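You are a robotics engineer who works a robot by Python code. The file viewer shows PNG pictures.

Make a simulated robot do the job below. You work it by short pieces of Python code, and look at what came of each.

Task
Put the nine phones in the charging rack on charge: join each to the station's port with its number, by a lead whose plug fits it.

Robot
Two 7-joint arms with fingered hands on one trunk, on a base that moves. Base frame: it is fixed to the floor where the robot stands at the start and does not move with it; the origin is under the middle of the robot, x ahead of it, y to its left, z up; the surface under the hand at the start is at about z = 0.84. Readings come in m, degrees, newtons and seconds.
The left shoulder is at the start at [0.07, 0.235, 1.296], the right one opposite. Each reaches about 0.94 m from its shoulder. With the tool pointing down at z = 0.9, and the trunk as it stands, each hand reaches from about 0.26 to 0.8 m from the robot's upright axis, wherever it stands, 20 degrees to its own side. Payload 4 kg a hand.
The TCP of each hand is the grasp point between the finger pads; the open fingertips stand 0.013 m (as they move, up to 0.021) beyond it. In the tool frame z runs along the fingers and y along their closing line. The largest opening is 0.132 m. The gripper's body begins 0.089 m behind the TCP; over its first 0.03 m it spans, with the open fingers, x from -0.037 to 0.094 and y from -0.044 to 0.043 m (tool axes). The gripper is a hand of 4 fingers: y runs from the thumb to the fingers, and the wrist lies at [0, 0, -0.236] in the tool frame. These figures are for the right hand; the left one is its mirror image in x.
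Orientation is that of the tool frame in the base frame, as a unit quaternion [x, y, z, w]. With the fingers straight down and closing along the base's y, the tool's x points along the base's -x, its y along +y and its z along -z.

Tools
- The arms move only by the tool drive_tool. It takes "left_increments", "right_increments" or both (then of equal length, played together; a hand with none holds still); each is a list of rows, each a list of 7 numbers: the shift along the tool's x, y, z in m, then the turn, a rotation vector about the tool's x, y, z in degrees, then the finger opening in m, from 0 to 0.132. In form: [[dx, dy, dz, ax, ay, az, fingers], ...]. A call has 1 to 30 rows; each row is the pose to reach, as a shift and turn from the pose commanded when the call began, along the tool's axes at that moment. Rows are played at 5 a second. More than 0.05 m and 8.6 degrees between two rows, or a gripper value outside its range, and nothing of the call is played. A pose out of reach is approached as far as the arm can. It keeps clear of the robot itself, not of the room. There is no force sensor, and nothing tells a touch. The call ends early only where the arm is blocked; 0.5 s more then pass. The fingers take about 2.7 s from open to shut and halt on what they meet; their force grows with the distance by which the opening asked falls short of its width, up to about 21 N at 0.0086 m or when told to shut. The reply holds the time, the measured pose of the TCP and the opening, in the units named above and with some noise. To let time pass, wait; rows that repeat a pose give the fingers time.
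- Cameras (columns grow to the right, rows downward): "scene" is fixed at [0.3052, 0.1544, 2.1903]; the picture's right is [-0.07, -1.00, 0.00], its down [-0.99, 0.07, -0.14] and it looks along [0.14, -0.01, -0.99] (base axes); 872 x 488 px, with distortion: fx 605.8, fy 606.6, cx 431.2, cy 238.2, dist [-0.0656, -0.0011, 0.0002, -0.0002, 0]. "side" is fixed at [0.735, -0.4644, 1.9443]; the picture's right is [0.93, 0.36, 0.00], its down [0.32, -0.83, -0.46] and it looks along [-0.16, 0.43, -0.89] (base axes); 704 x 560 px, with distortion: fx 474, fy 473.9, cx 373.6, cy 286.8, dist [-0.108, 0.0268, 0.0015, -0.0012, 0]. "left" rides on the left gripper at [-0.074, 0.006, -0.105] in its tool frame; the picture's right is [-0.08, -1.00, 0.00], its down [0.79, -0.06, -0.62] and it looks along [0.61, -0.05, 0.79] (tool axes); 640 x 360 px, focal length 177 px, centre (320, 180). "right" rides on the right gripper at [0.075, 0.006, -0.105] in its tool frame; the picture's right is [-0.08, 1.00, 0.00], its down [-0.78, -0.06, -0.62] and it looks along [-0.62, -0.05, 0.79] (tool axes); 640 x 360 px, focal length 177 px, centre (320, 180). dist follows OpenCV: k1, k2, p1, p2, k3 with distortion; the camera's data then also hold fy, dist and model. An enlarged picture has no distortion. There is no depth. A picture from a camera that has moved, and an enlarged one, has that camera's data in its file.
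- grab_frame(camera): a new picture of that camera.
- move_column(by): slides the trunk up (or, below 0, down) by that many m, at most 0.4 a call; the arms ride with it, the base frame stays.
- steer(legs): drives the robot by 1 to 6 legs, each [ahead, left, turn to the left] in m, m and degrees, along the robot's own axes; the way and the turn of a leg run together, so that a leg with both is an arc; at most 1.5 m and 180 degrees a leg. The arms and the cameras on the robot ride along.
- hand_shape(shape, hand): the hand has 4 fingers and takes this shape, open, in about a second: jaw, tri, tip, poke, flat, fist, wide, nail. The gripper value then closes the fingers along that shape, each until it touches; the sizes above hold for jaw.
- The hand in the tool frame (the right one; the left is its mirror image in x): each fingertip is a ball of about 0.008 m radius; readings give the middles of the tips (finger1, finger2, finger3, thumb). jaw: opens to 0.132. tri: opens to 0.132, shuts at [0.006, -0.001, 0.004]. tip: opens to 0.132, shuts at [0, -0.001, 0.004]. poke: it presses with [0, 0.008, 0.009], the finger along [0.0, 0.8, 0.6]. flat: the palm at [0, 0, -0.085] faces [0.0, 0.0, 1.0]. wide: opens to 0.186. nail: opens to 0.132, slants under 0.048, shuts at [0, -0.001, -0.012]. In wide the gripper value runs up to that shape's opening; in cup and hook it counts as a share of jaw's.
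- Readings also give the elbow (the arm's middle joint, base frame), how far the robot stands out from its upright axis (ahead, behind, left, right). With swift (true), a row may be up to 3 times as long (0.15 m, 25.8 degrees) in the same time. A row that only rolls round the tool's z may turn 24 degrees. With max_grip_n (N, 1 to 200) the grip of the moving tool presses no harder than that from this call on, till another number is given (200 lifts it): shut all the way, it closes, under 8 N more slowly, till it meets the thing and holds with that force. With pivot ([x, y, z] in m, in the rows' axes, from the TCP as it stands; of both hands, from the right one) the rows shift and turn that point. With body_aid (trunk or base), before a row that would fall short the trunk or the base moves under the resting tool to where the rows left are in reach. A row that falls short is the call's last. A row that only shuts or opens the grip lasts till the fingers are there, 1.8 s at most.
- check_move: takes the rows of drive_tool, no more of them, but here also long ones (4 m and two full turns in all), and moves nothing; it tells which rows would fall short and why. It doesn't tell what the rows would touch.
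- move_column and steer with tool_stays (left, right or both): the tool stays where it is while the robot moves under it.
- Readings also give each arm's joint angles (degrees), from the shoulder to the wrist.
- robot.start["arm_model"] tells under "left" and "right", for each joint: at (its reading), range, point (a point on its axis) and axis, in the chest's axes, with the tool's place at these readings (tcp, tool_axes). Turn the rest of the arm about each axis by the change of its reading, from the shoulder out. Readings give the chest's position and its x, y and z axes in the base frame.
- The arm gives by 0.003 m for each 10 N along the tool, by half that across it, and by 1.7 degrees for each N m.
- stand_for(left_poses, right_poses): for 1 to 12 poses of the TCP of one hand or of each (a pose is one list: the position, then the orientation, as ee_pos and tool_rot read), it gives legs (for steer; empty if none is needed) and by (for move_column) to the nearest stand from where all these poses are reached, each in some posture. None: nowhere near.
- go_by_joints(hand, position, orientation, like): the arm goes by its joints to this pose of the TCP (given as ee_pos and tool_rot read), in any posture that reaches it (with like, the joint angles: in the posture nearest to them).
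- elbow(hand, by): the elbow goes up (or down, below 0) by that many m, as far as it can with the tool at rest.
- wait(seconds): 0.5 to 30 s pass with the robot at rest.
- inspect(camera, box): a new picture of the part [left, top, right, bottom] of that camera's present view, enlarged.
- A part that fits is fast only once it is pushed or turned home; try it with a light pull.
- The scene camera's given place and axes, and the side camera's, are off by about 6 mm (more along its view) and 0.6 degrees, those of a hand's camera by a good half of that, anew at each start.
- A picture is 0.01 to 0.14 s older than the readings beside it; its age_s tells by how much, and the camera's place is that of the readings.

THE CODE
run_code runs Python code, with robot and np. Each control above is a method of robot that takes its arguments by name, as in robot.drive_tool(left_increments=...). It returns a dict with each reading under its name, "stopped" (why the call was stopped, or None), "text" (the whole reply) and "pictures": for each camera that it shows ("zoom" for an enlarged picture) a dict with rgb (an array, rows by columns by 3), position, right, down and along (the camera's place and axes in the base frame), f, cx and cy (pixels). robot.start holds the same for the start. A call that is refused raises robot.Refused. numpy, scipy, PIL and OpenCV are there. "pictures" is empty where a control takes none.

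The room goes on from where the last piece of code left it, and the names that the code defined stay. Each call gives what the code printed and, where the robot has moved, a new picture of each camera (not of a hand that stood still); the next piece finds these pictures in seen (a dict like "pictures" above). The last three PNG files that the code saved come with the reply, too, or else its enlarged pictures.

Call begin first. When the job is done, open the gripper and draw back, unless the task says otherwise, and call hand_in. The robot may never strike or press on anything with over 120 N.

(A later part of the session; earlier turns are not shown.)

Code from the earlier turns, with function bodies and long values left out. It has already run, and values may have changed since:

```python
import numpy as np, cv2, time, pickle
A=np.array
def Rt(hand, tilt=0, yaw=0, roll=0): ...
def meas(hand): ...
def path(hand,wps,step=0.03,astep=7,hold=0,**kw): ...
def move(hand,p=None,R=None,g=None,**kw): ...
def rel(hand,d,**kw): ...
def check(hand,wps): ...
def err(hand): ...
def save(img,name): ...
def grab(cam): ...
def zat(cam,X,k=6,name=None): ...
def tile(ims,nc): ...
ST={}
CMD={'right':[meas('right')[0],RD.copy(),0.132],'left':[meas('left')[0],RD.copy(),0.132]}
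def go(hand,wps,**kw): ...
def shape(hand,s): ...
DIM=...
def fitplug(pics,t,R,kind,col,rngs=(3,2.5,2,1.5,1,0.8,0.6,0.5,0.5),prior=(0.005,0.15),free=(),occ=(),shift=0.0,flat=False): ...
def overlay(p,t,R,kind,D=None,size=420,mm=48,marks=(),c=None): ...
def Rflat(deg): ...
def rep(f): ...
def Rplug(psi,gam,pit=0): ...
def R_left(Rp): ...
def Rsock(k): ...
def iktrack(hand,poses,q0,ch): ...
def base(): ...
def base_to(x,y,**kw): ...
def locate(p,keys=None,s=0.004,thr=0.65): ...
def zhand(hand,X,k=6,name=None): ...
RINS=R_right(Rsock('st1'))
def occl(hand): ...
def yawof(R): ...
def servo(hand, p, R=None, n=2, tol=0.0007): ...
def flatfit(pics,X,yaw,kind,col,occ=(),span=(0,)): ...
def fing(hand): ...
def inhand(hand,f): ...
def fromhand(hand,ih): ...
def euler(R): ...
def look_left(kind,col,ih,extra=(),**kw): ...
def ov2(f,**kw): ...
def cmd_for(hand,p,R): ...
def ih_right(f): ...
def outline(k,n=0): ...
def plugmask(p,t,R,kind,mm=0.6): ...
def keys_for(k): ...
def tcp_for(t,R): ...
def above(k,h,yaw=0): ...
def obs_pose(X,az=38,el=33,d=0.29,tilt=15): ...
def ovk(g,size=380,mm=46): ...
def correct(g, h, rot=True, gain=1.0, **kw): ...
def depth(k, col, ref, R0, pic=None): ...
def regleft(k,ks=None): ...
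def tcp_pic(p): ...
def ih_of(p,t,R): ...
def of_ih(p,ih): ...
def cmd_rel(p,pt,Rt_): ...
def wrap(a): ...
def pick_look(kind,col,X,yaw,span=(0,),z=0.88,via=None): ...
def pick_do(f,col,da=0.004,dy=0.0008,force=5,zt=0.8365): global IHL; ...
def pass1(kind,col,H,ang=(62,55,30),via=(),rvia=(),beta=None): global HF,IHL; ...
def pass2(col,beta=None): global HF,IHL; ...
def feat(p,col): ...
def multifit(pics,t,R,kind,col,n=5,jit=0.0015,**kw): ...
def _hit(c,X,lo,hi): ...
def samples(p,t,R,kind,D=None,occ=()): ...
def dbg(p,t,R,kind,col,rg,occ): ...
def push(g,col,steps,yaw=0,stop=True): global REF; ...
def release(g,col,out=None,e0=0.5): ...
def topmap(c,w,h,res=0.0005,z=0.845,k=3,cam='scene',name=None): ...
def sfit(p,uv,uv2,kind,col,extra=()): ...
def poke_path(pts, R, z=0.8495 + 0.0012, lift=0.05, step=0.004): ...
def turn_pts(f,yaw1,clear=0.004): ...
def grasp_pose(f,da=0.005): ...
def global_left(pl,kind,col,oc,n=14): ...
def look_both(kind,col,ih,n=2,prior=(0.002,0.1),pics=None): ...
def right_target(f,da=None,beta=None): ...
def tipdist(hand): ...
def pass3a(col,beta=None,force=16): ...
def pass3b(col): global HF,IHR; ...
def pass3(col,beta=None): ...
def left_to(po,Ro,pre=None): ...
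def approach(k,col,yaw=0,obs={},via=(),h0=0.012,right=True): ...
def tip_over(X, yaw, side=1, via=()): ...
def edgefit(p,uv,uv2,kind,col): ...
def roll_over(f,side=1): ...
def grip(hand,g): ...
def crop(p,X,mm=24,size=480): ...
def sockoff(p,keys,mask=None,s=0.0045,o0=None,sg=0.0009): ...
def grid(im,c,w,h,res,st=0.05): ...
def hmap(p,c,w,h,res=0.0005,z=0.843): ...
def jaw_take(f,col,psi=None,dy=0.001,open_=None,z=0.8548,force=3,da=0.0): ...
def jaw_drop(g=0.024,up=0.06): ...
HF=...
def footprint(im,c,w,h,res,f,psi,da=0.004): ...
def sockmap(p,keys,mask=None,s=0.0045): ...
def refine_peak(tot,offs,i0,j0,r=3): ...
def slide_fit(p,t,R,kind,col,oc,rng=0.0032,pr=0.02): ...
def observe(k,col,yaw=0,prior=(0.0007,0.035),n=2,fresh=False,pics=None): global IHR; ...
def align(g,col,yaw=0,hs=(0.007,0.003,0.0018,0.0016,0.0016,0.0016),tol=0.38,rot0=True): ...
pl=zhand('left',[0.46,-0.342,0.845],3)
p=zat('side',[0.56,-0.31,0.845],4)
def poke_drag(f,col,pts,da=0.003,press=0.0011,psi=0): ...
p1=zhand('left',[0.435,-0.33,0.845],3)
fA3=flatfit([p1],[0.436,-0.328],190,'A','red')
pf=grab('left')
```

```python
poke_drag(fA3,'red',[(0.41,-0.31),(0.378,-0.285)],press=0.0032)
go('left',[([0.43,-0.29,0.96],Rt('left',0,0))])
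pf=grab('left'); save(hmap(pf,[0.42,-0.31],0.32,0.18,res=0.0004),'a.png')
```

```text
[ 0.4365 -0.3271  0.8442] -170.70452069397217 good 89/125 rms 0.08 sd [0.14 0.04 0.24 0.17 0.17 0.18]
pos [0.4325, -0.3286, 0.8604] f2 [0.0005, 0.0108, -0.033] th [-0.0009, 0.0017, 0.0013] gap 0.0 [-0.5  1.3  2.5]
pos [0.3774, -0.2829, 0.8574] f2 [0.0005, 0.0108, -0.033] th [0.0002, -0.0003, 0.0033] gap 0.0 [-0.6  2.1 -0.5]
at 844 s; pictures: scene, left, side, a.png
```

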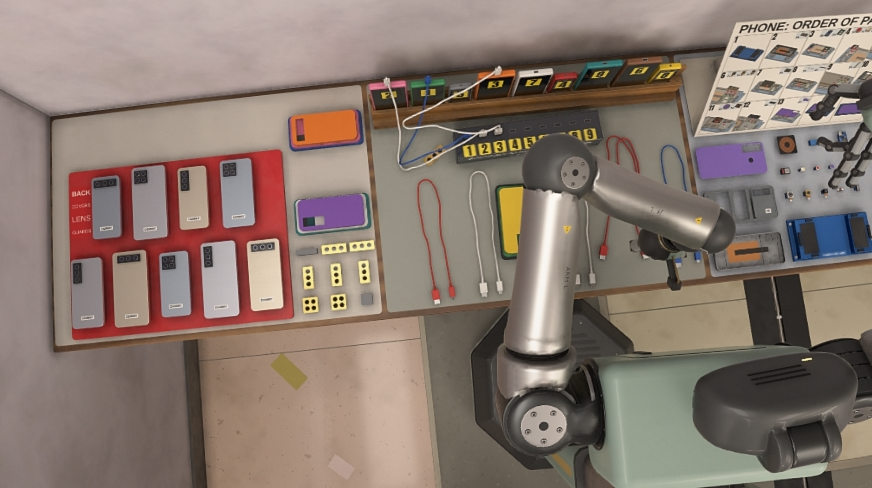

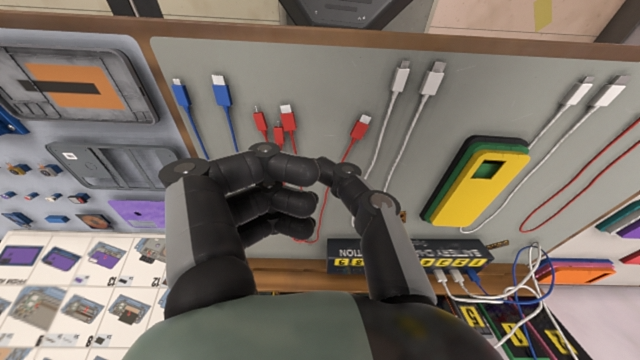

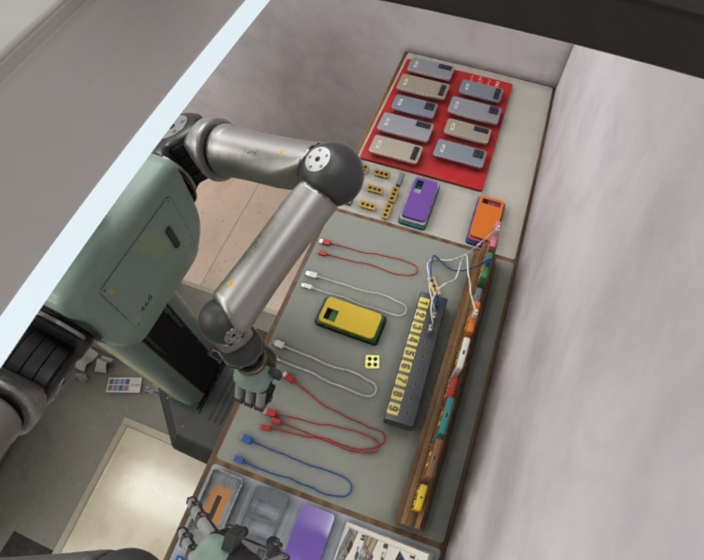

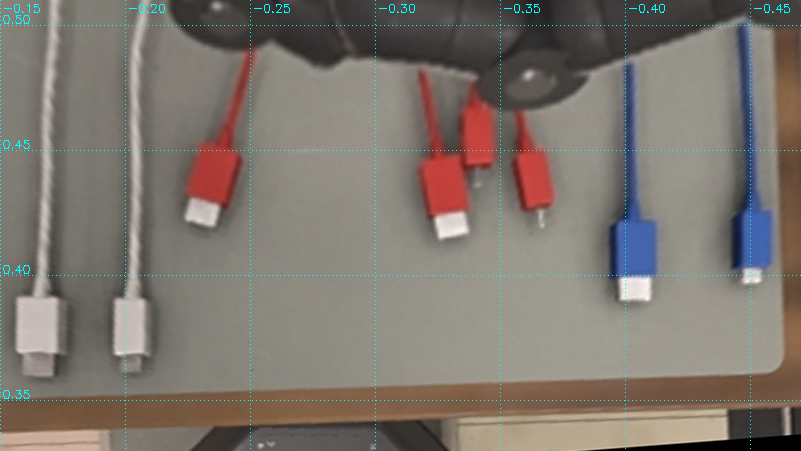

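```python
def jaw_take(f,col,psi=None,dy=0.001,open_=None,z=0.8548,force=3,da=0.0,hand='left'):
    kind=f['kind']; yw=yawof(f['R']); Rg=Rt(hand,0,wrap(yw-180) if psi is None else psi)
    g=open_ or DIM[kind]['W']/1000+0.007
    go(hand,[(np.r_[f['t'][:2],max(0.90,min(0.95,CMD[hand][0][2]))],Rg,g),(np.r_[f['t'][:2],0.885],Rg)],step=0.015)
    pl=zhand(hand,f['t'],4); f2=flatfit([pl],f['t'],yw,kind,col,occ=occl(hand)); print(f2['t'],yawof(f2['R']),rep(f2))
    if f2['good']<0.5*f2['n']: raise RuntimeError('poor fit')
    pc,_=cmd_rel(pl,f2['t']+Rg[:,1]*dy+f2['R'][:,0]*da,Rg)
    path(hand,[([pc[0],pc[1],0.866],Rg),([pc[0],pc[1],z],Rg)],step=0.006); print(fing(hand),err(hand)[0])
    move(hand,g=0.0,hold=3,max_grip_n=force); print(ST['r'][hand+'_fingertips'])
    return f2
def jaw_drop(g=0.024,up=0.06,hand='left'):
    move(hand,g=g,hold=2); rel(hand,[0,0,0.012],step=0.004); rel(hand,[0,0,up])
go('left',[([0.48,-0.20,1.05],Rt('left',0,0)),([0.50,-0.05,1.10],Rt('left',0,0))])
shape('right','jaw'); grip('right',0.022)
print(check('right',[([0.52,-0.42,1.08],Rt('right',0,45)),([0.436,-0.328,0.95],Rt('right',0,9)),([0.436,-0.328,0.855],Rt('right',0,9)),([0.38,-0.285,0.855],Rt('right',0,0))]))
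go('right',[([0.52,-0.42,1.08],Rt('right',0,45)),([0.436,-0.328,0.95],Rt('right',0,9))])
f2=jaw_take(fA3,'red',hand='right',da=0.005,dy=0.0018,open_=0.021)
go('right',[([0.415,-0.315,0.855],Rt('right',0,6)),([0.376,-0.284,0.855],Rt('right',0,0))],step=0.006)
jaw_drop(0.026,0.05,hand='right'); go('right',[([0.43,-0.31,0.96],Rt('right',0,0))])
pf=grab('right'); save(hmap(pf,[0.42,-0.31],0.32,0.18,res=0.0004),'a.png')
```

```text
every row is in reach
right fingertips at the last pose, as now bent (base frame): [[0.358, -0.267, 0.849], [0.381, -0.268, 0.849], [0.404, -0.268, 0.849], [0.381, -0.307, 0.851]]
[ 0.4355 -0.3287  0.8429] -169.94214939593388 good 101/123 rms 0.11 sd [0.14 0.04 0.25 0.17 0.17 0.15]
pos [0.4313, -0.3259, 0.8546] f2 [-0.0004, 0.0176, 0.0064] th [0.0002, -0.0198, 0.0031] gap 0.0215 [ 3.  -0.2 -0.2]
[[0.0237, 0.0051, 0.005], [-0.0004, 0.0151, 0.005], [-0.0232, 0.0077, 0.0042], [0.0005, -0.0169, 0.0029]]
at 868 s; pictures: scene, right, left, side, a.png
```

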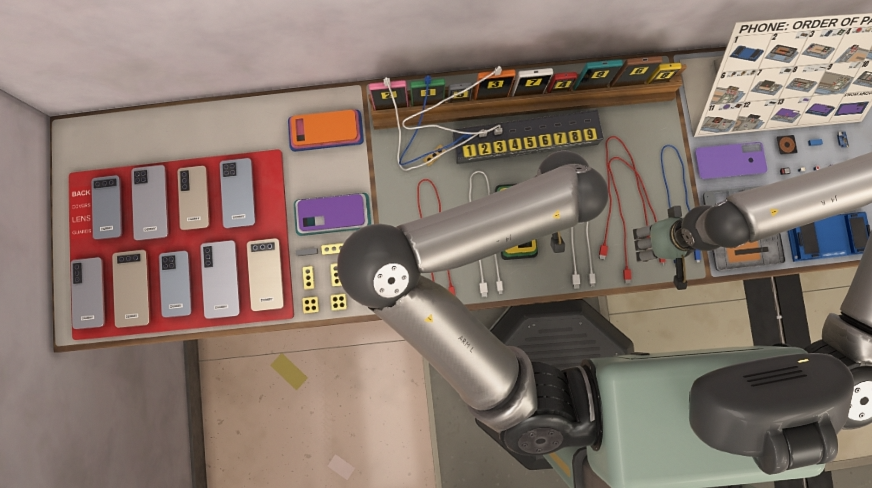

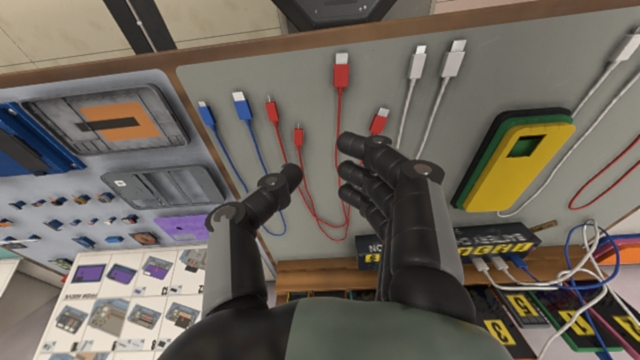

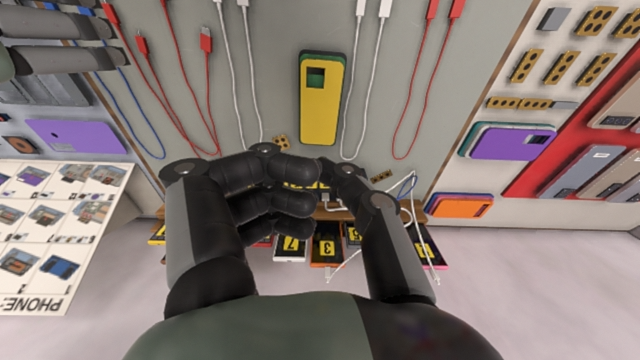

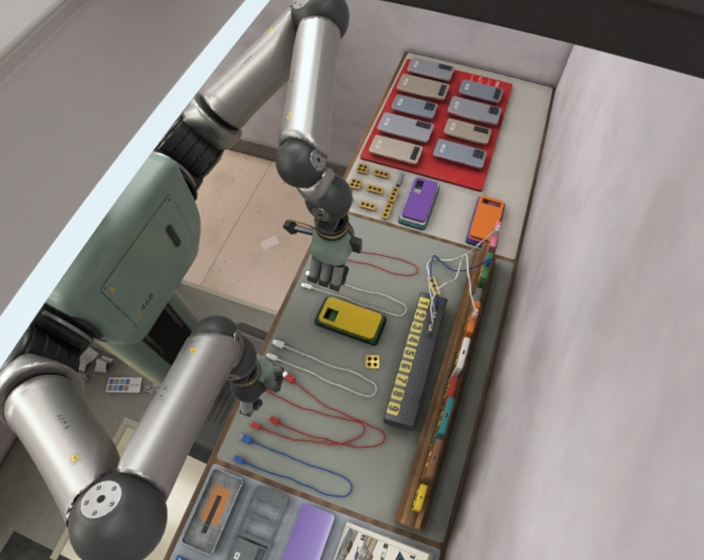

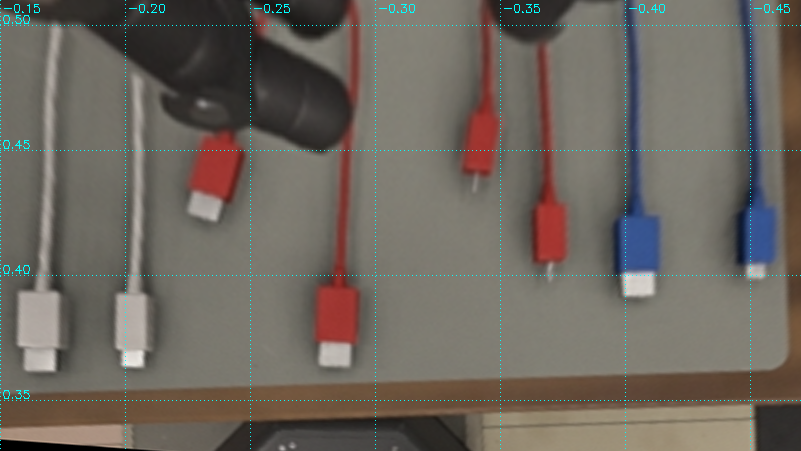

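```python
go('left',[([0.50,0.02,1.12],Rt('left',0,0))])
go('right',[([0.41,-0.19,0.96],Rt('right',0,0))])
p1=zhand('right',[0.378,-0.17,0.845],4); fW=flatfit([p1],[0.381,-0.168],180,'A','white'); print(fW['t'],yawof(fW['R']),rep(fW))
f2=jaw_take(fW,'white',hand='right',da=0.0,dy=0.0015,open_=0.021)
go('right',[([0.382,-0.131,0.855],Rt('right',0,-6))],step=0.006)
jaw_drop(0.026,0.05,hand='right'); go('right',[([0.43,-0.20,0.97],Rt('right',0,0))])
pf=grab('right'); save(hmap(pf,[0.44,-0.2],0.32,0.22,res=0.0005),'a.png')
go('right',[([0.45,-0.30,1.08],Rt('right',0,0))])
base_to(0.03,0.16); print(meas('left')[0],meas('right')[0])
go('right',[([0.41,0.13,0.97],Rt('right',0,0))])
p1=zhand('right',[0.372,0.13,0.845],4); fR=flatfit([p1],[0.372,0.144],186,'A','red'); print(fR['t'],yawof(fR['R']),rep(fR)); save(overlay(p1,fR['t'],fR['R'],'A',size=400,mm=90),'b.png')
```

```text
[ 0.3818 -0.1699  0.8449] 179.0099242783259 good 99/132 rms 0.09 sd [0.09 0.04 0.28 0.17 0.17 0.19]
[ 0.3804 -0.168   0.845 ] 179.01780787644955 good 104/124 rms 0.11 sd [0.15 0.03 0.24 0.17 0.17 0.16]
pos [0.3795, -0.1665, 0.8548] f2 [0.0001, 0.0192, 0.0046] th [0.0004, -0.0204, 0.0025] gap 0.023 [ 0.9 -1.1  0. ]
[[0.023, 0.0116, 0.0049], [0.0001, 0.0161, 0.0049], [-0.0226, 0.0039, 0.007], [0.0003, -0.018, 0.0042]]
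base [ 0.0323  0.1534 -0.3   ] [0.465, 0.288, 0.56, 0.417]
[0.4473 0.4121 1.1185] [0.4    0.0922 1.0781]
[0.3703 0.142  0.8447] -174.39144305513443 good 118/132 rms 0.07 sd [0.04 0.03 0.28 0.17 0.17 0.15]
at 890 s; pictures: scene, right, left, side, a.png, b.png
```

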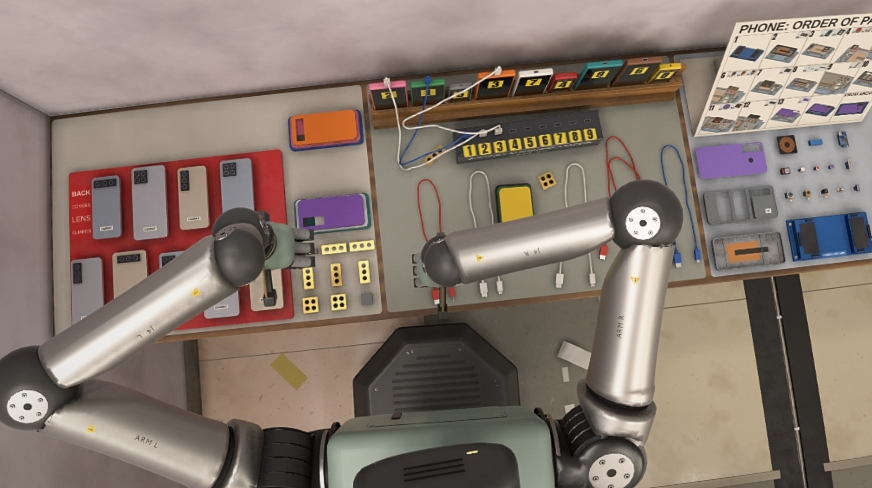

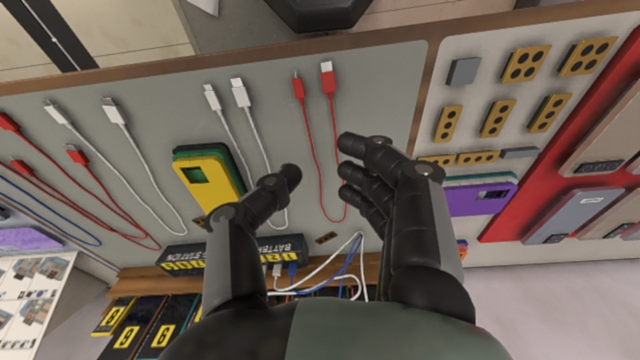

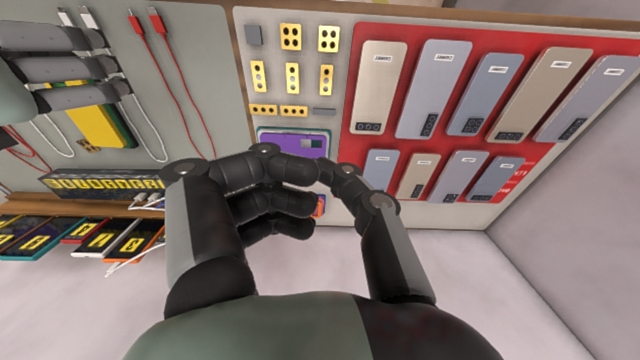

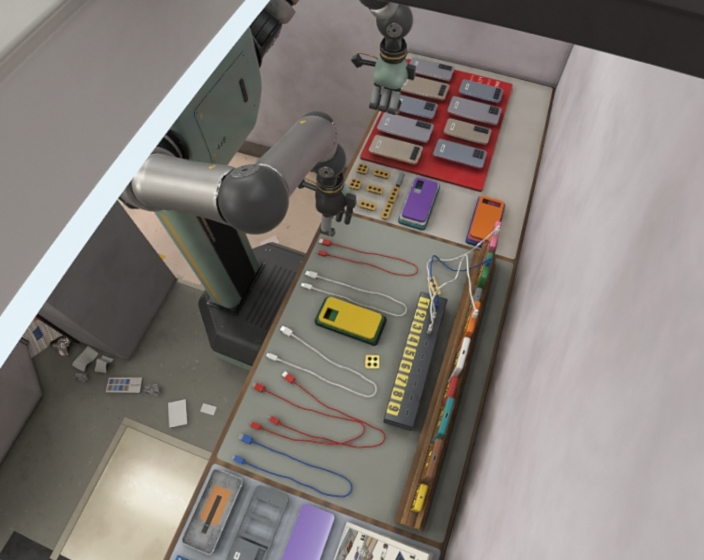

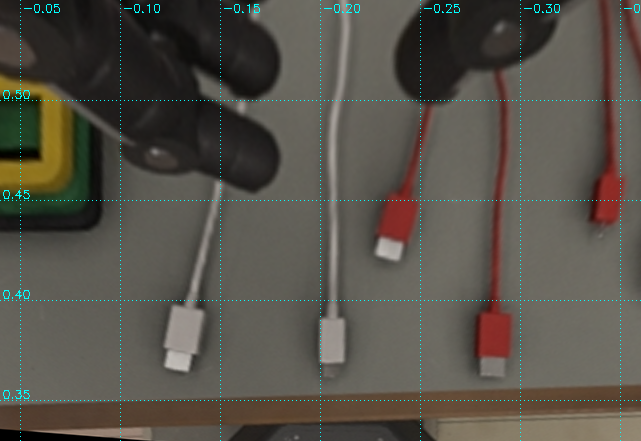

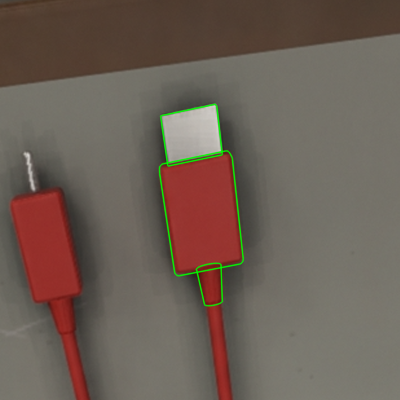

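```python
pP=[zhand('right',[0.373,0.108,0.845],6)]
f2=jaw_take(fR,'red',hand='right',da=0.0,dy=0.0015,open_=0.021)
go('right',[([0.372,0.181,0.855],Rt('right',0,-3))],step=0.006)
jaw_drop(0.026,0.04,hand='right'); go('right',[([0.39,0.11,0.91],Rt('right',0,0))])
pP.append(zhand('right',[0.373,0.108,0.845],6))
fp=flatfit([pP[1]],[0.373,0.108],186,'P','red'); print(fp['t'],yawof(fp['R']),rep(fp))
fq=fitplug([pP[1]],fp['t']*[1,1,0]+[0,0,0.8447],fp['R'],'P','red',free=('W','L','Ls','Ws'),flat=True,rngs=(0.8,0.6,0.5,0.5)); print(fq['t'],fq['D'],rep(fq))
save(tile([overlay(pP[1],fp['t'],fp['R'],'P',size=460,mm=44),overlay(pP[1],fq['t'],fq['R'],'P',D=fq['D'],size=460,mm=44)],2),'a.png')
go('right',[([0.46,0.0,1.08],Rt('right',0,45)),([0.55,-0.06,1.17],RINS)]); shape('right','tip'); grip('right',0.024)
```

```text
[0.3705 0.143  0.8446] -174.36461433633352 good 83/122 rms 0.11 sd [0.17 0.03 0.27 0.17 0.17 0.16]
pos [0.37, 0.145, 0.8555] f2 [0.0001, 0.0182, 0.0048] th [0.0002, -0.0204, 0.0024] gap 0.0232 [0.3 2.4 0.7]
[[0.0227, 0.009, 0.0055], [-0.001, 0.0145, 0.0055], [-0.0234, 0.0065, 0.0052], [0.0002, -0.0153, 0.0034]]
[0.375  0.1078 0.8449] -174.68715239682842 good 71/112 rms 0.08 sd [0.09 0.04 0.28 0.17 0.17 0.18]
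[0.3751 0.1075 0.8447] {'L': np.float64(21.971565336594942), 'W': np.float64(11.406020936608806), 'T': 7.5, 'Ls': np.float64(7.868731726599166), 'Ws': np.float64(1.908161140596173), 'Ts': 2} good 96/110 rms 0.06 sd [0.12 0.03 0.3  0.17 0.17 0.16]
at 910 s; pictures: scene, right, side, a.png
```

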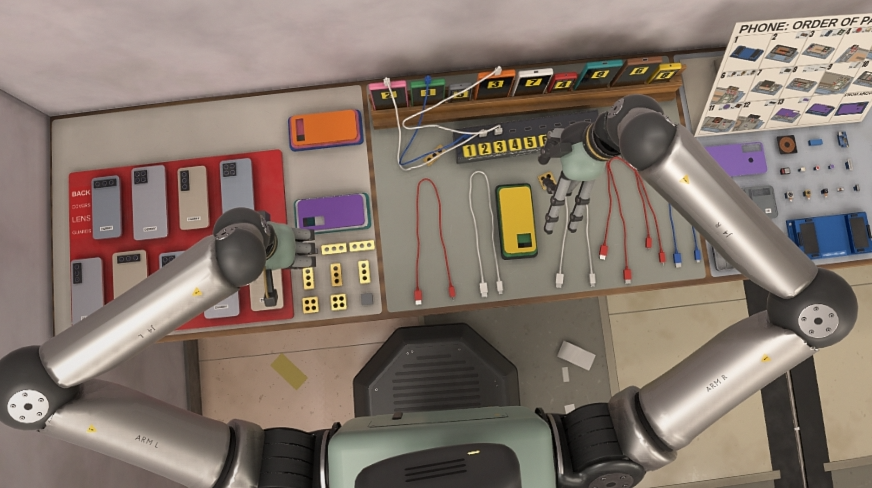

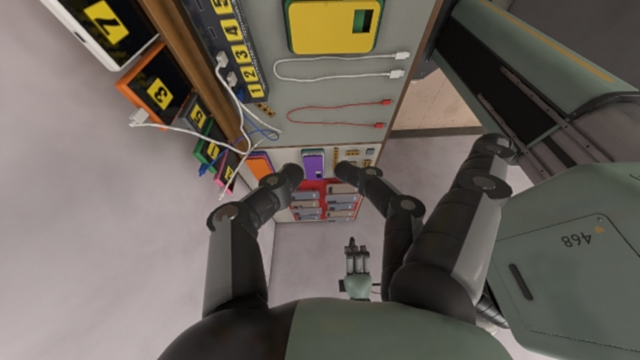

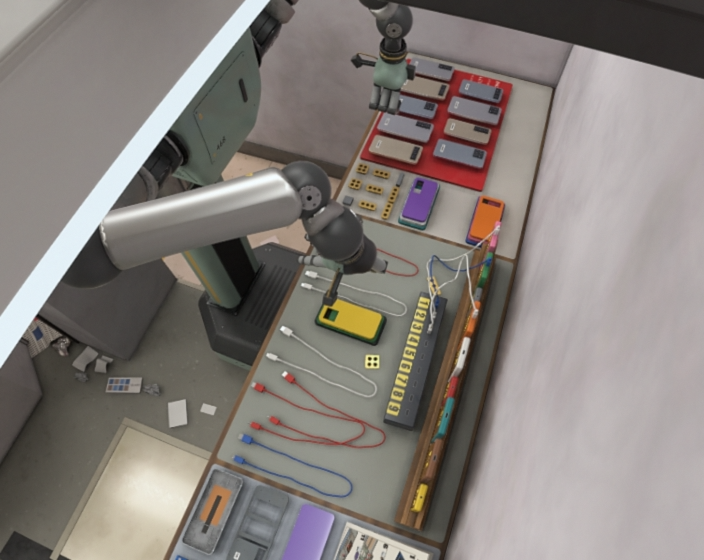

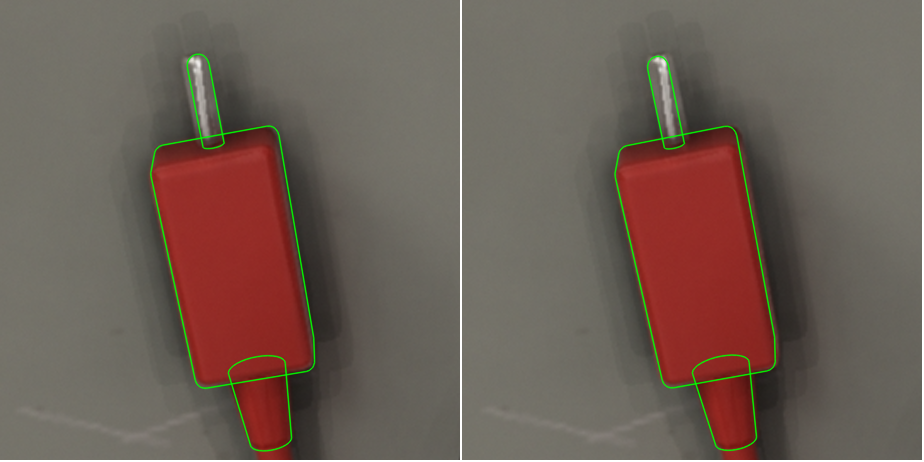

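```python
DIM['P']['W']=11.3
go('left',[([0.45,0.32,1.08],Rt('left',0,0))]); shape('left','nail'); grip('left',0.026)
base_to(0.05,0.07)
f=pick_look('A','red',[0.372,0.181],177,span=(0,-8,8))
ims=pick_do(f,'red',zt=0.836); save(tile(ims,2),'a.png')
```

```text
base [ 0.0495  0.0763 -0.2   ] [0.585, 0.288, 0.496, 0.551]
plug [0.373  0.1837 0.8426] 179.7 good 101/123 rms 0.09 sd [0.16 0.03 0.25 0.17 0.17 0.16]
fine [-1.2867  0.9015] good 121/124 rms 0.10 sd [0.12 0.03 0.2  0.17 0.16 0.16] zerr 0.4
pos [0.3679, 0.1833, 0.8384] f2 [0.0003, 0.0194, -0.0108] th [0.0008, -0.0227, -0.0127] gap 0.0263
pos [0.3678, 0.1819, 0.8519] f2 [-0.0006, 0.0117, -0.0112] th [0.0001, -0.0177, -0.013] gap 0.0117
in hand [ 3.9121 -2.1975 -6.9073] [ 1.7 -0.8 -2.2] good 87/96 rms 0.07 sd [0.39 0.06 0.51 0.74 0.69 0.22]
at 927 s; pictures: scene, right, left, side, a.png
```

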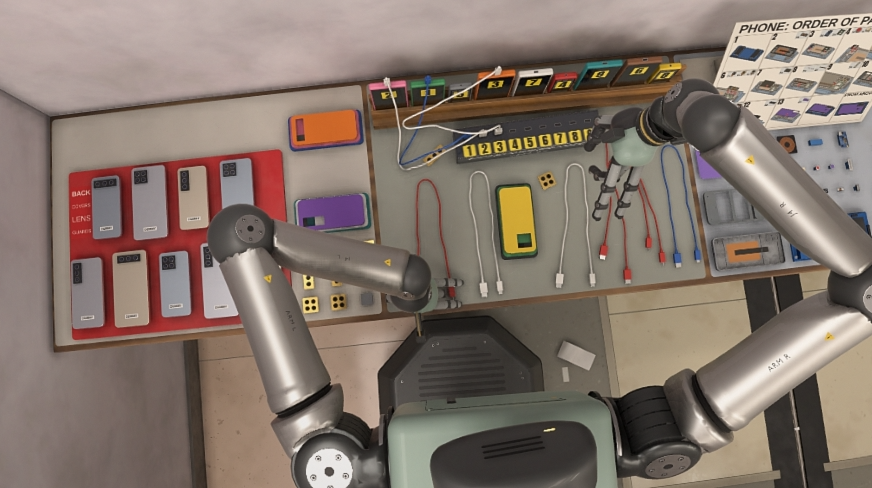

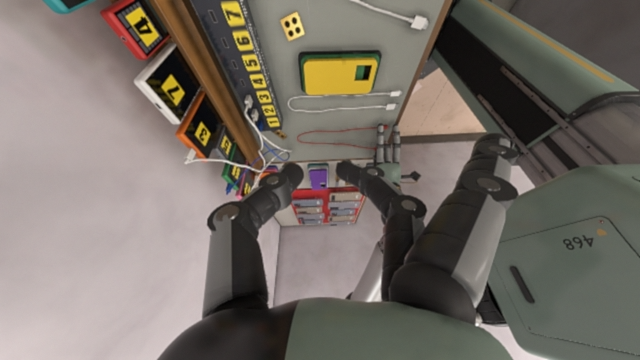

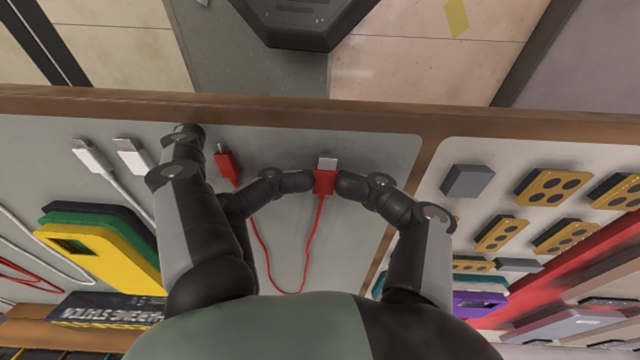

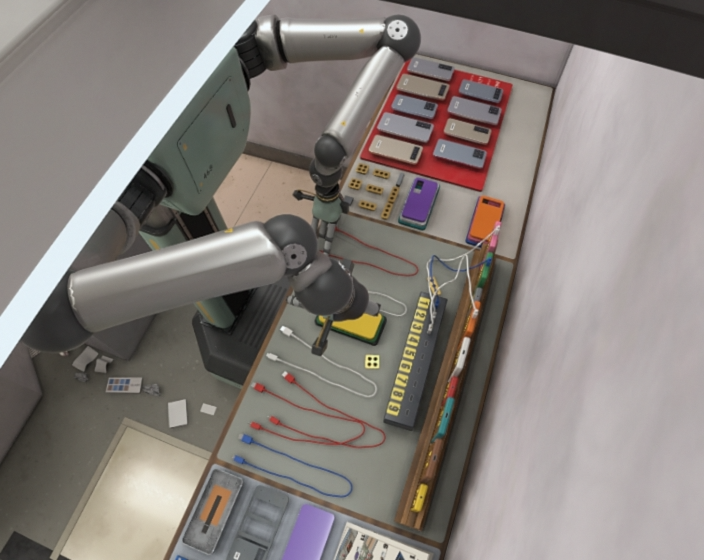

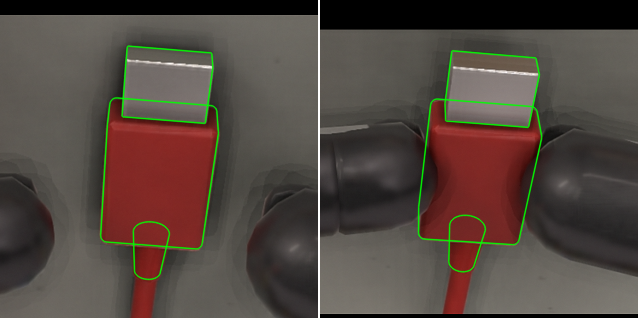

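```python
def viaL(p0,H):
    p0=A(p0,float); H=A(H,float)
    return [(np.r_[p0[0]+0.03,p0[1]+0.005,0.96],Rt('left',0,-15)),(np.r_[(p0[0]+H[0])/2+0.02,(p0[1]+H[1])/2+0.01,1.06],Rt('left',0,-70)),(H+[-0.02,0.01,-0.02],R_left(Rplug(70,30,15)))]
H=A([0.57,0.16,1.13])
ims=pass1('A','red',H,via=viaL(CMD['left'][0],H),rvia=[(H+[0,-0.22,0.03],RINS)])
ims+=pass2('red'); save(tile(ims,2),'a.png')
```

```text
pos [0.5711, 0.1577, 1.1297] f2 [-0.0006, 0.0117, -0.0112] th [-0.0009, -0.0174, -0.0129] gap 0.0116
good 138/148 rms 0.08 sd [0.57 0.64 0.68 0.33 0.3  0.2 ] [ 3.8803 -2.27   -5.4545] [ 3.8 -8.4 -1.9] [ 1.0402  0.2713 -0.4093]
good 141/160 rms 0.07 sd [0.62 0.64 0.63 0.32 0.25 0.22] [ 2.9182 -2.0865 -6.5482] [  4.5 -10.2  -1.7] [ 0.8073 -1.1732 -1.1521]
to go [-1.9803  1.4916 25.2754] [ 2.0664 -0.2619  0.2741]
at 939 s; pictures: scene, right, left, side, a.png
```

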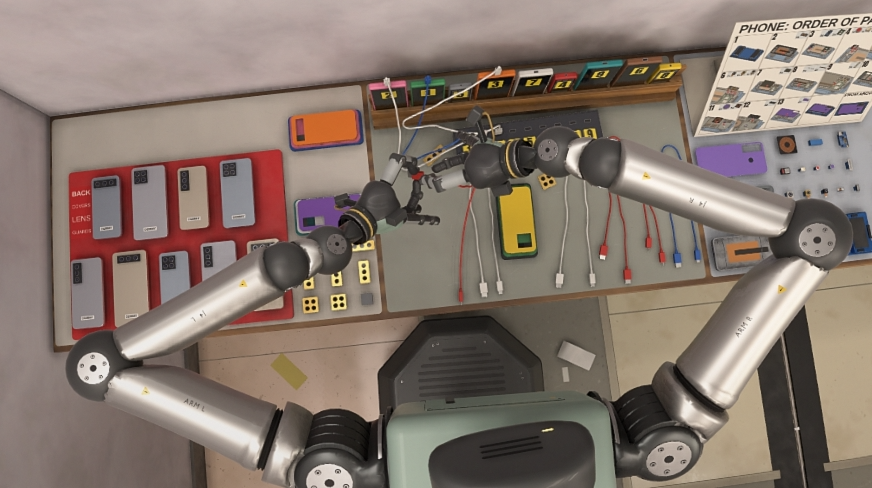

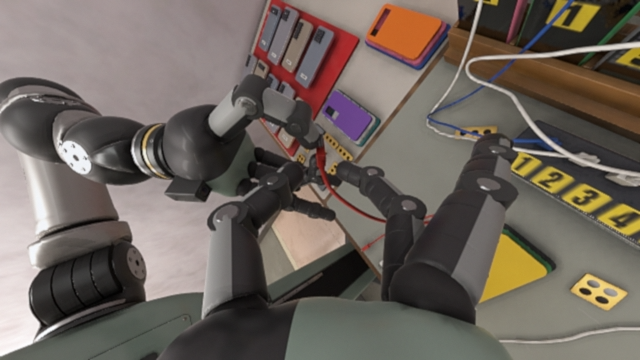

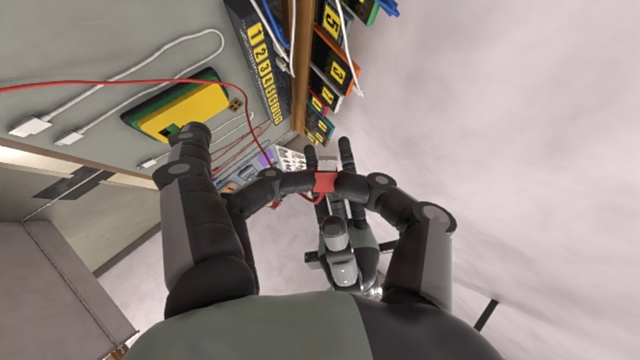

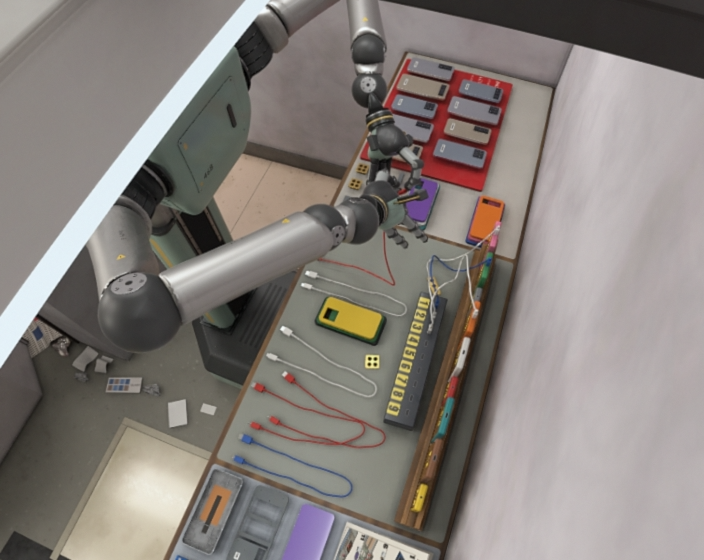

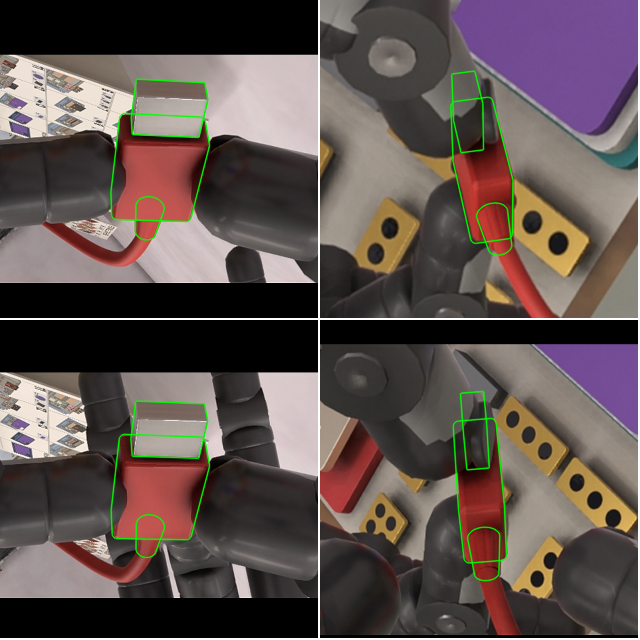

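```python
ims=pass3('red')
if HF['good']>0.55*HF['n']:
    g=approach('st4','red',obs=dict(az=35,el=33,d=0.30),via=[([0.60,0.07,1.14],None)]); ims+=ovk(g,size=318)
save(tile(ims,2),'a.png')
```

```text
pos [0.5649, 0.1538, 1.1367] f2 [0.0003, 0.0116, 0.005] th [0.0, -0.0091, 0.0029] gap 0.0026
pos [0.5649, 0.1539, 1.1368] f2 [0.0003, 0.0116, 0.005] th [0.0, -0.0091, 0.0029] gap 0.0026
right holds good 151/176 rms 0.10 sd [0.71 0.85 0.76 0.39 0.17 0.25] [3.0075 1.4998 6.6058] [ 3.7 -4.5 -0.9]
pos [0.7201, -0.0544, 0.9444] f2 [0.0003, 0.0116, 0.005] th [0.0, -0.0091, 0.0029] gap 0.0029
st4 h 11.29 w -2.35 n 2.83 | ang [ 1.8 -0.5 -0.7] | 154/207 ray 0.23 sock [1.   0.61] off [-0.7 -0.2] [0.4 1.8] | ih [3.2 1.4 6.6] [ 5.  -4.8 -1.9] | err [ 1.1 -2.4 -0.7]
at 964 s; pictures: scene, right, left, side, a.png
```

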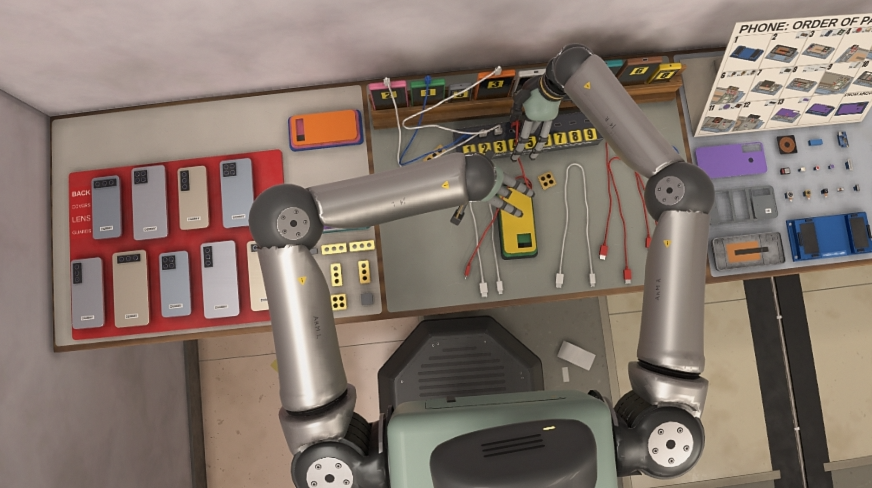

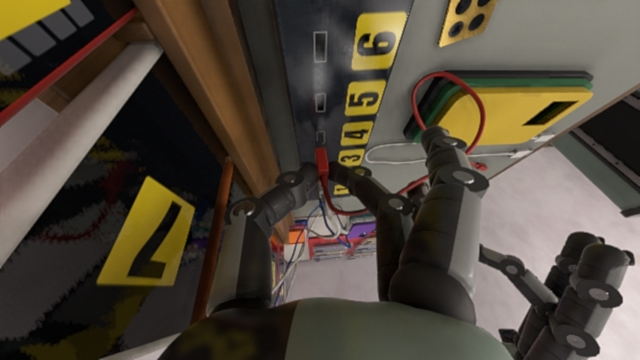

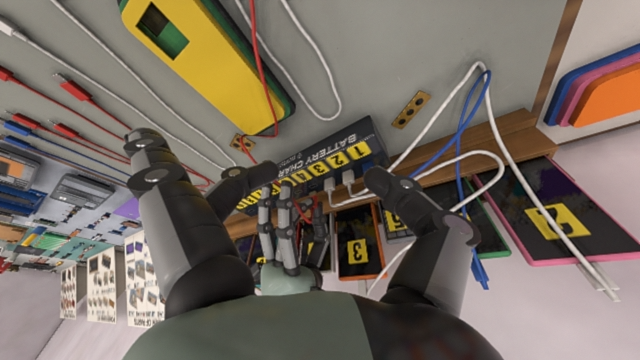

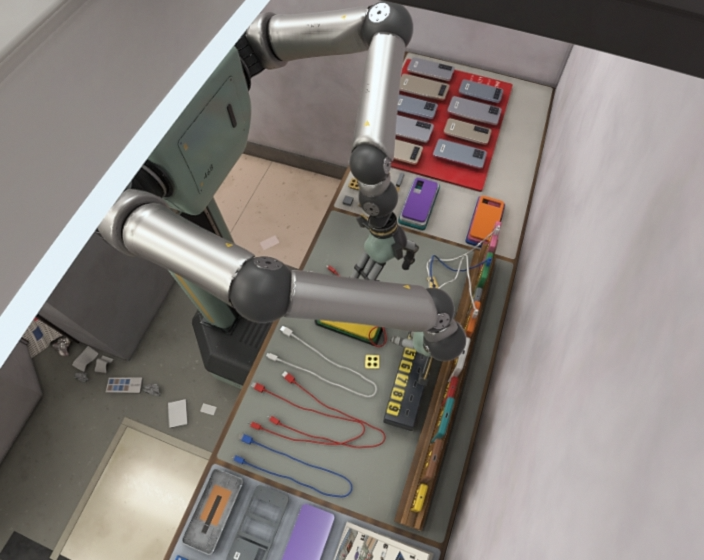

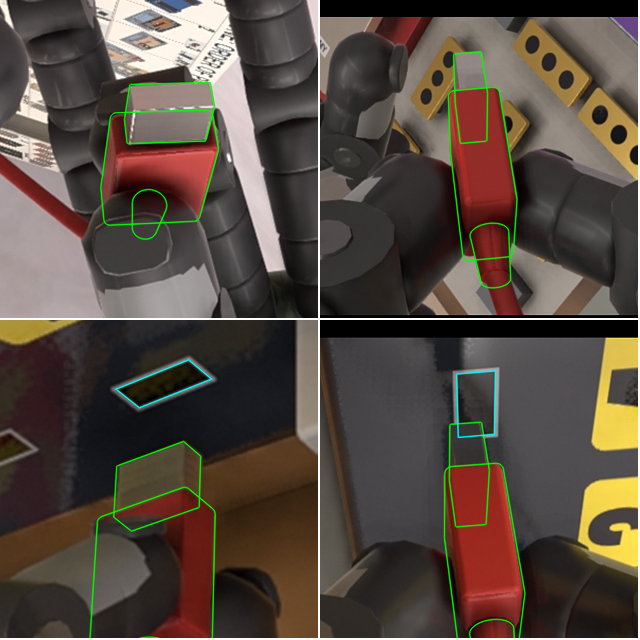

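```python
g,okk=align(g,'red',tol=0.42); print(okk); ims=ovk(g,size=300,mm=36); e0=err('right')[0][2]
if okk:
    out=push(g,'red',[0.004,0.004,0.004,0.003,0.002,0.002]); ims+=[ov2(f,size=300,mm=46)[0] for f in out]
save(tile(ims,4),'a.png'); print(e0)
```

```text
st4 h 6.69 w 1.72 n -0.73 | ang [-1.6 -0.3  0.4] | 153/210 ray 0.23 sock [0.97 0.63] off [-0.7 -0.2] [-1.8  1.5] | ih [3.1 1.4 6.7] [ 4.6 -5.  -2. ] | err [ 0.2  0.3 -0.5]
st4 h 3.96 w 0.41 n -0.37 | ang [-1.6 -0.1  0.5] | 161/215 ray 0.26 sock [0.81 0.54] off [-0.6 -0.2] [-1.9  2.9] | ih [3.1 1.3 6.7] [ 4.3 -5.1 -1.9] | err [ 0.1 -0.9  0.9]
st4 h 1.45 w -0.09 n 0.59 | ang [-1.4 -0.4  0.2] | 162/213 ray 0.18 sock [0.72 0.26] off [-0.6 -0.2] [0.5 1.2] | ih [3.1 1.3 6.7] [ 4.2 -5.2 -1.7] | err [-0.2 -0.8  0.4]
st4 h 1.41 w -0.09 n -0.59 | ang [-1.6 -0.2  0.5] | 172/213 ray 0.16 sock [0.69 0.4 ] off [-0.6 -0.3] [-1.   0.6] | ih [3.1 1.3 6.7] [ 4.1 -5.2 -1.6] | err [-0.6 -0.1  0.8]
st4 h 1.37 w -0.09 n -0.57 | ang [-1.6 -0.2  0.4] | 169/213 ray 0.14 sock [0.68 0.41] off [-0.6 -0.3] [-1.   0.7] | ih [3.1 1.3 6.7] [ 4.  -5.2 -1.5] | err [-1.2 -0.1  0.6]
st4 h 1.40 w 0.16 n 0.40 | ang [-1.3 -0.5  0.1] | 165/212 ray 0.26 sock [0.71 0.28] off [-0.6 -0.3] [-0.3  1.4] | ih [3.1 1.3 6.8] [ 4.2 -5.3 -1.6] | err [-0.4  0.1 -0.2]
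True
st4 depth 0.91 of 9.0 miss 0.23 ang [-0.8 -1.4  0.9] 50/73 | cmd z 0.9133 err [-1.7  0.   1.2] gap 0.0031
st4 depth 2.60 of 9.0 miss 0.29 ang [-0.6 -1.1  1. ] 53/74 | cmd z 0.9093 err [ 0.2 -0.7  3.4] gap 0.0035
st4 depth 4.52 of 9.0 miss 0.33 ang [-0.1 -1.   0.3] 56/72 | cmd z 0.9053 err [0.3 0.7 4.6] gap 0.0035
st4 depth 6.84 of 9.0 miss 0.11 ang [-0.3 -1.9  0.9] 53/74 | cmd z 0.9023 err [-0.7 -0.7  5.9] gap 0.0042
st4 depth 8.31 of 9.0 miss 0.27 ang [ 0.7 -3.  -0.9] 48/72 | cmd z 0.9003 err [-0.7 -0.3  6.3] gap 0.0041
st4 depth 9.89 of 9.0 miss 0.24 ang [-0.8 -0.7 -0.2] 50/72 | cmd z 0.8983 err [ 0.4 -0.6  5.4] gap 0.0042
-0.2
at 976 s; pictures: scene, right, side, a.png
```

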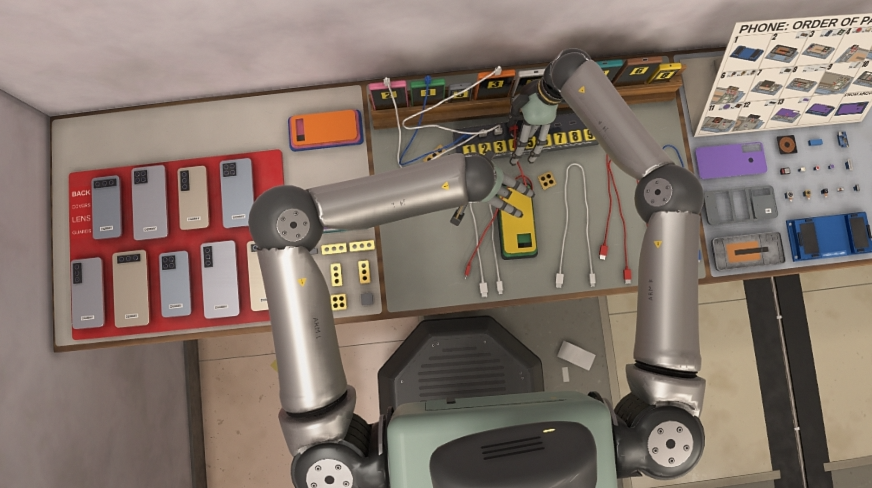

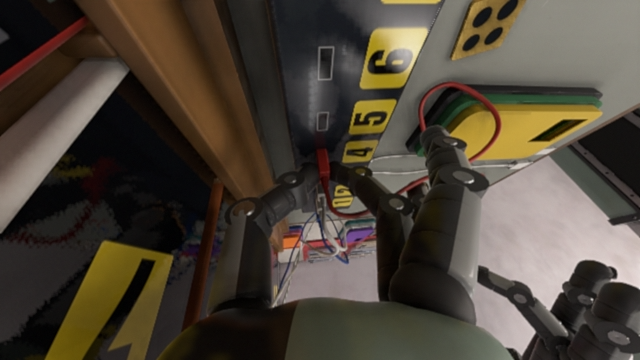

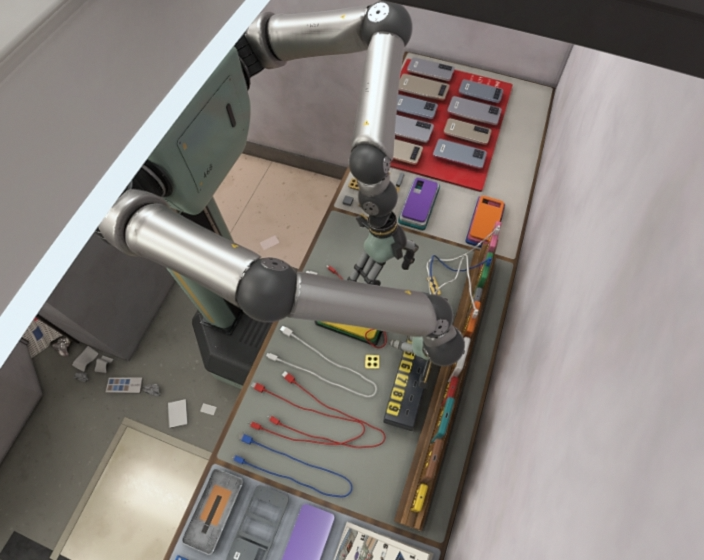

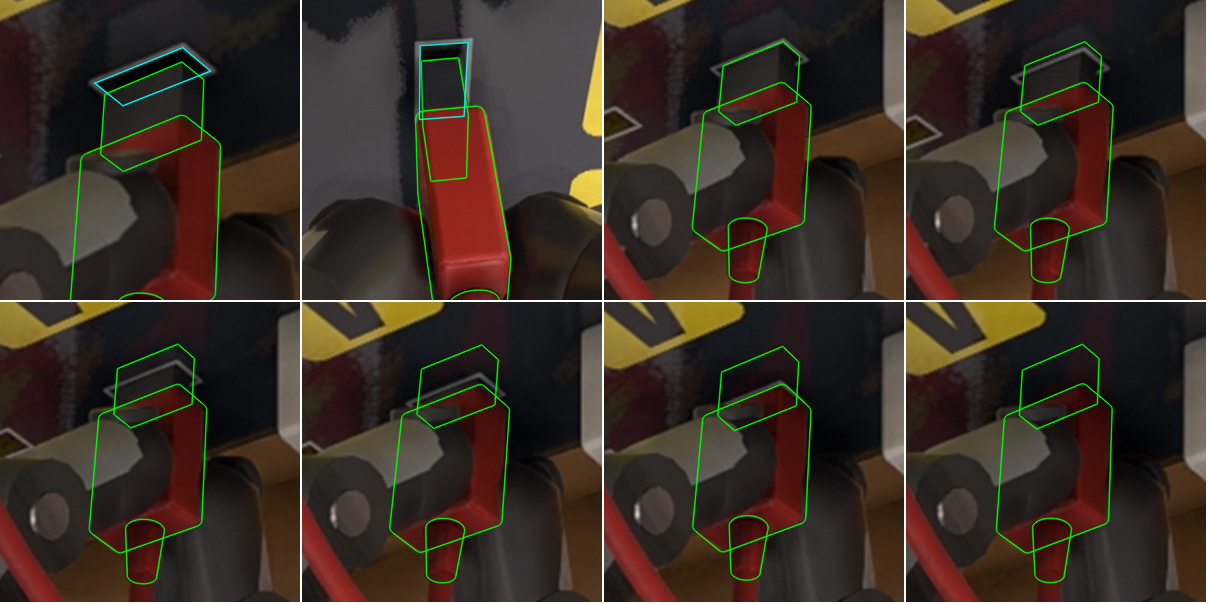

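```python
out=push(g,'red',[0.0015])
o2=release(g,'red',e0=0.3); save(tile([ov2(f,size=300,mm=46)[0] for f in out+o2],4),'b.png')
go('right',[([0.60,-0.20,1.18],RINS)])
go('left',[([0.53,0.13,1.06],Rt('left',0,-20)),([0.50,0.24,1.12],Rt('left',0,0))])
im,p=topmap([0.58,-0.04],0.56,0.52,res=0.0007,k=2,name='a.png')
```

```text
st4 depth 9.91 of 9.0 miss 0.21 ang [-0.1 -0.4 -0.2] 46/72 | cmd z 0.8968 err [ 0.6 -0.5  6.7] gap 0.0041
st4 depth 9.32 of 9.0 miss 0.03 ang [-1.2 -0.5  0.5] 53/72 | cmd z 0.9035 err [ 0.3 -0.7  0.7] gap 0.0036
st4 depth 10.10 of 9.0 miss 0.05 ang [0.  0.5 0.8] 46/74 | cmd z 0.9047 err [-0.7  0.   0.9] gap 0.0036
st4 depth 9.61 of 9.0 miss 0.02 ang [-0.1 -0.7  0.1] 83/103 | cmd z 1.1200 err [-1.1 -0.2  1.5] gap 0.0288
at 991 s; pictures: scene, right, left, side, b.png, a.png
```

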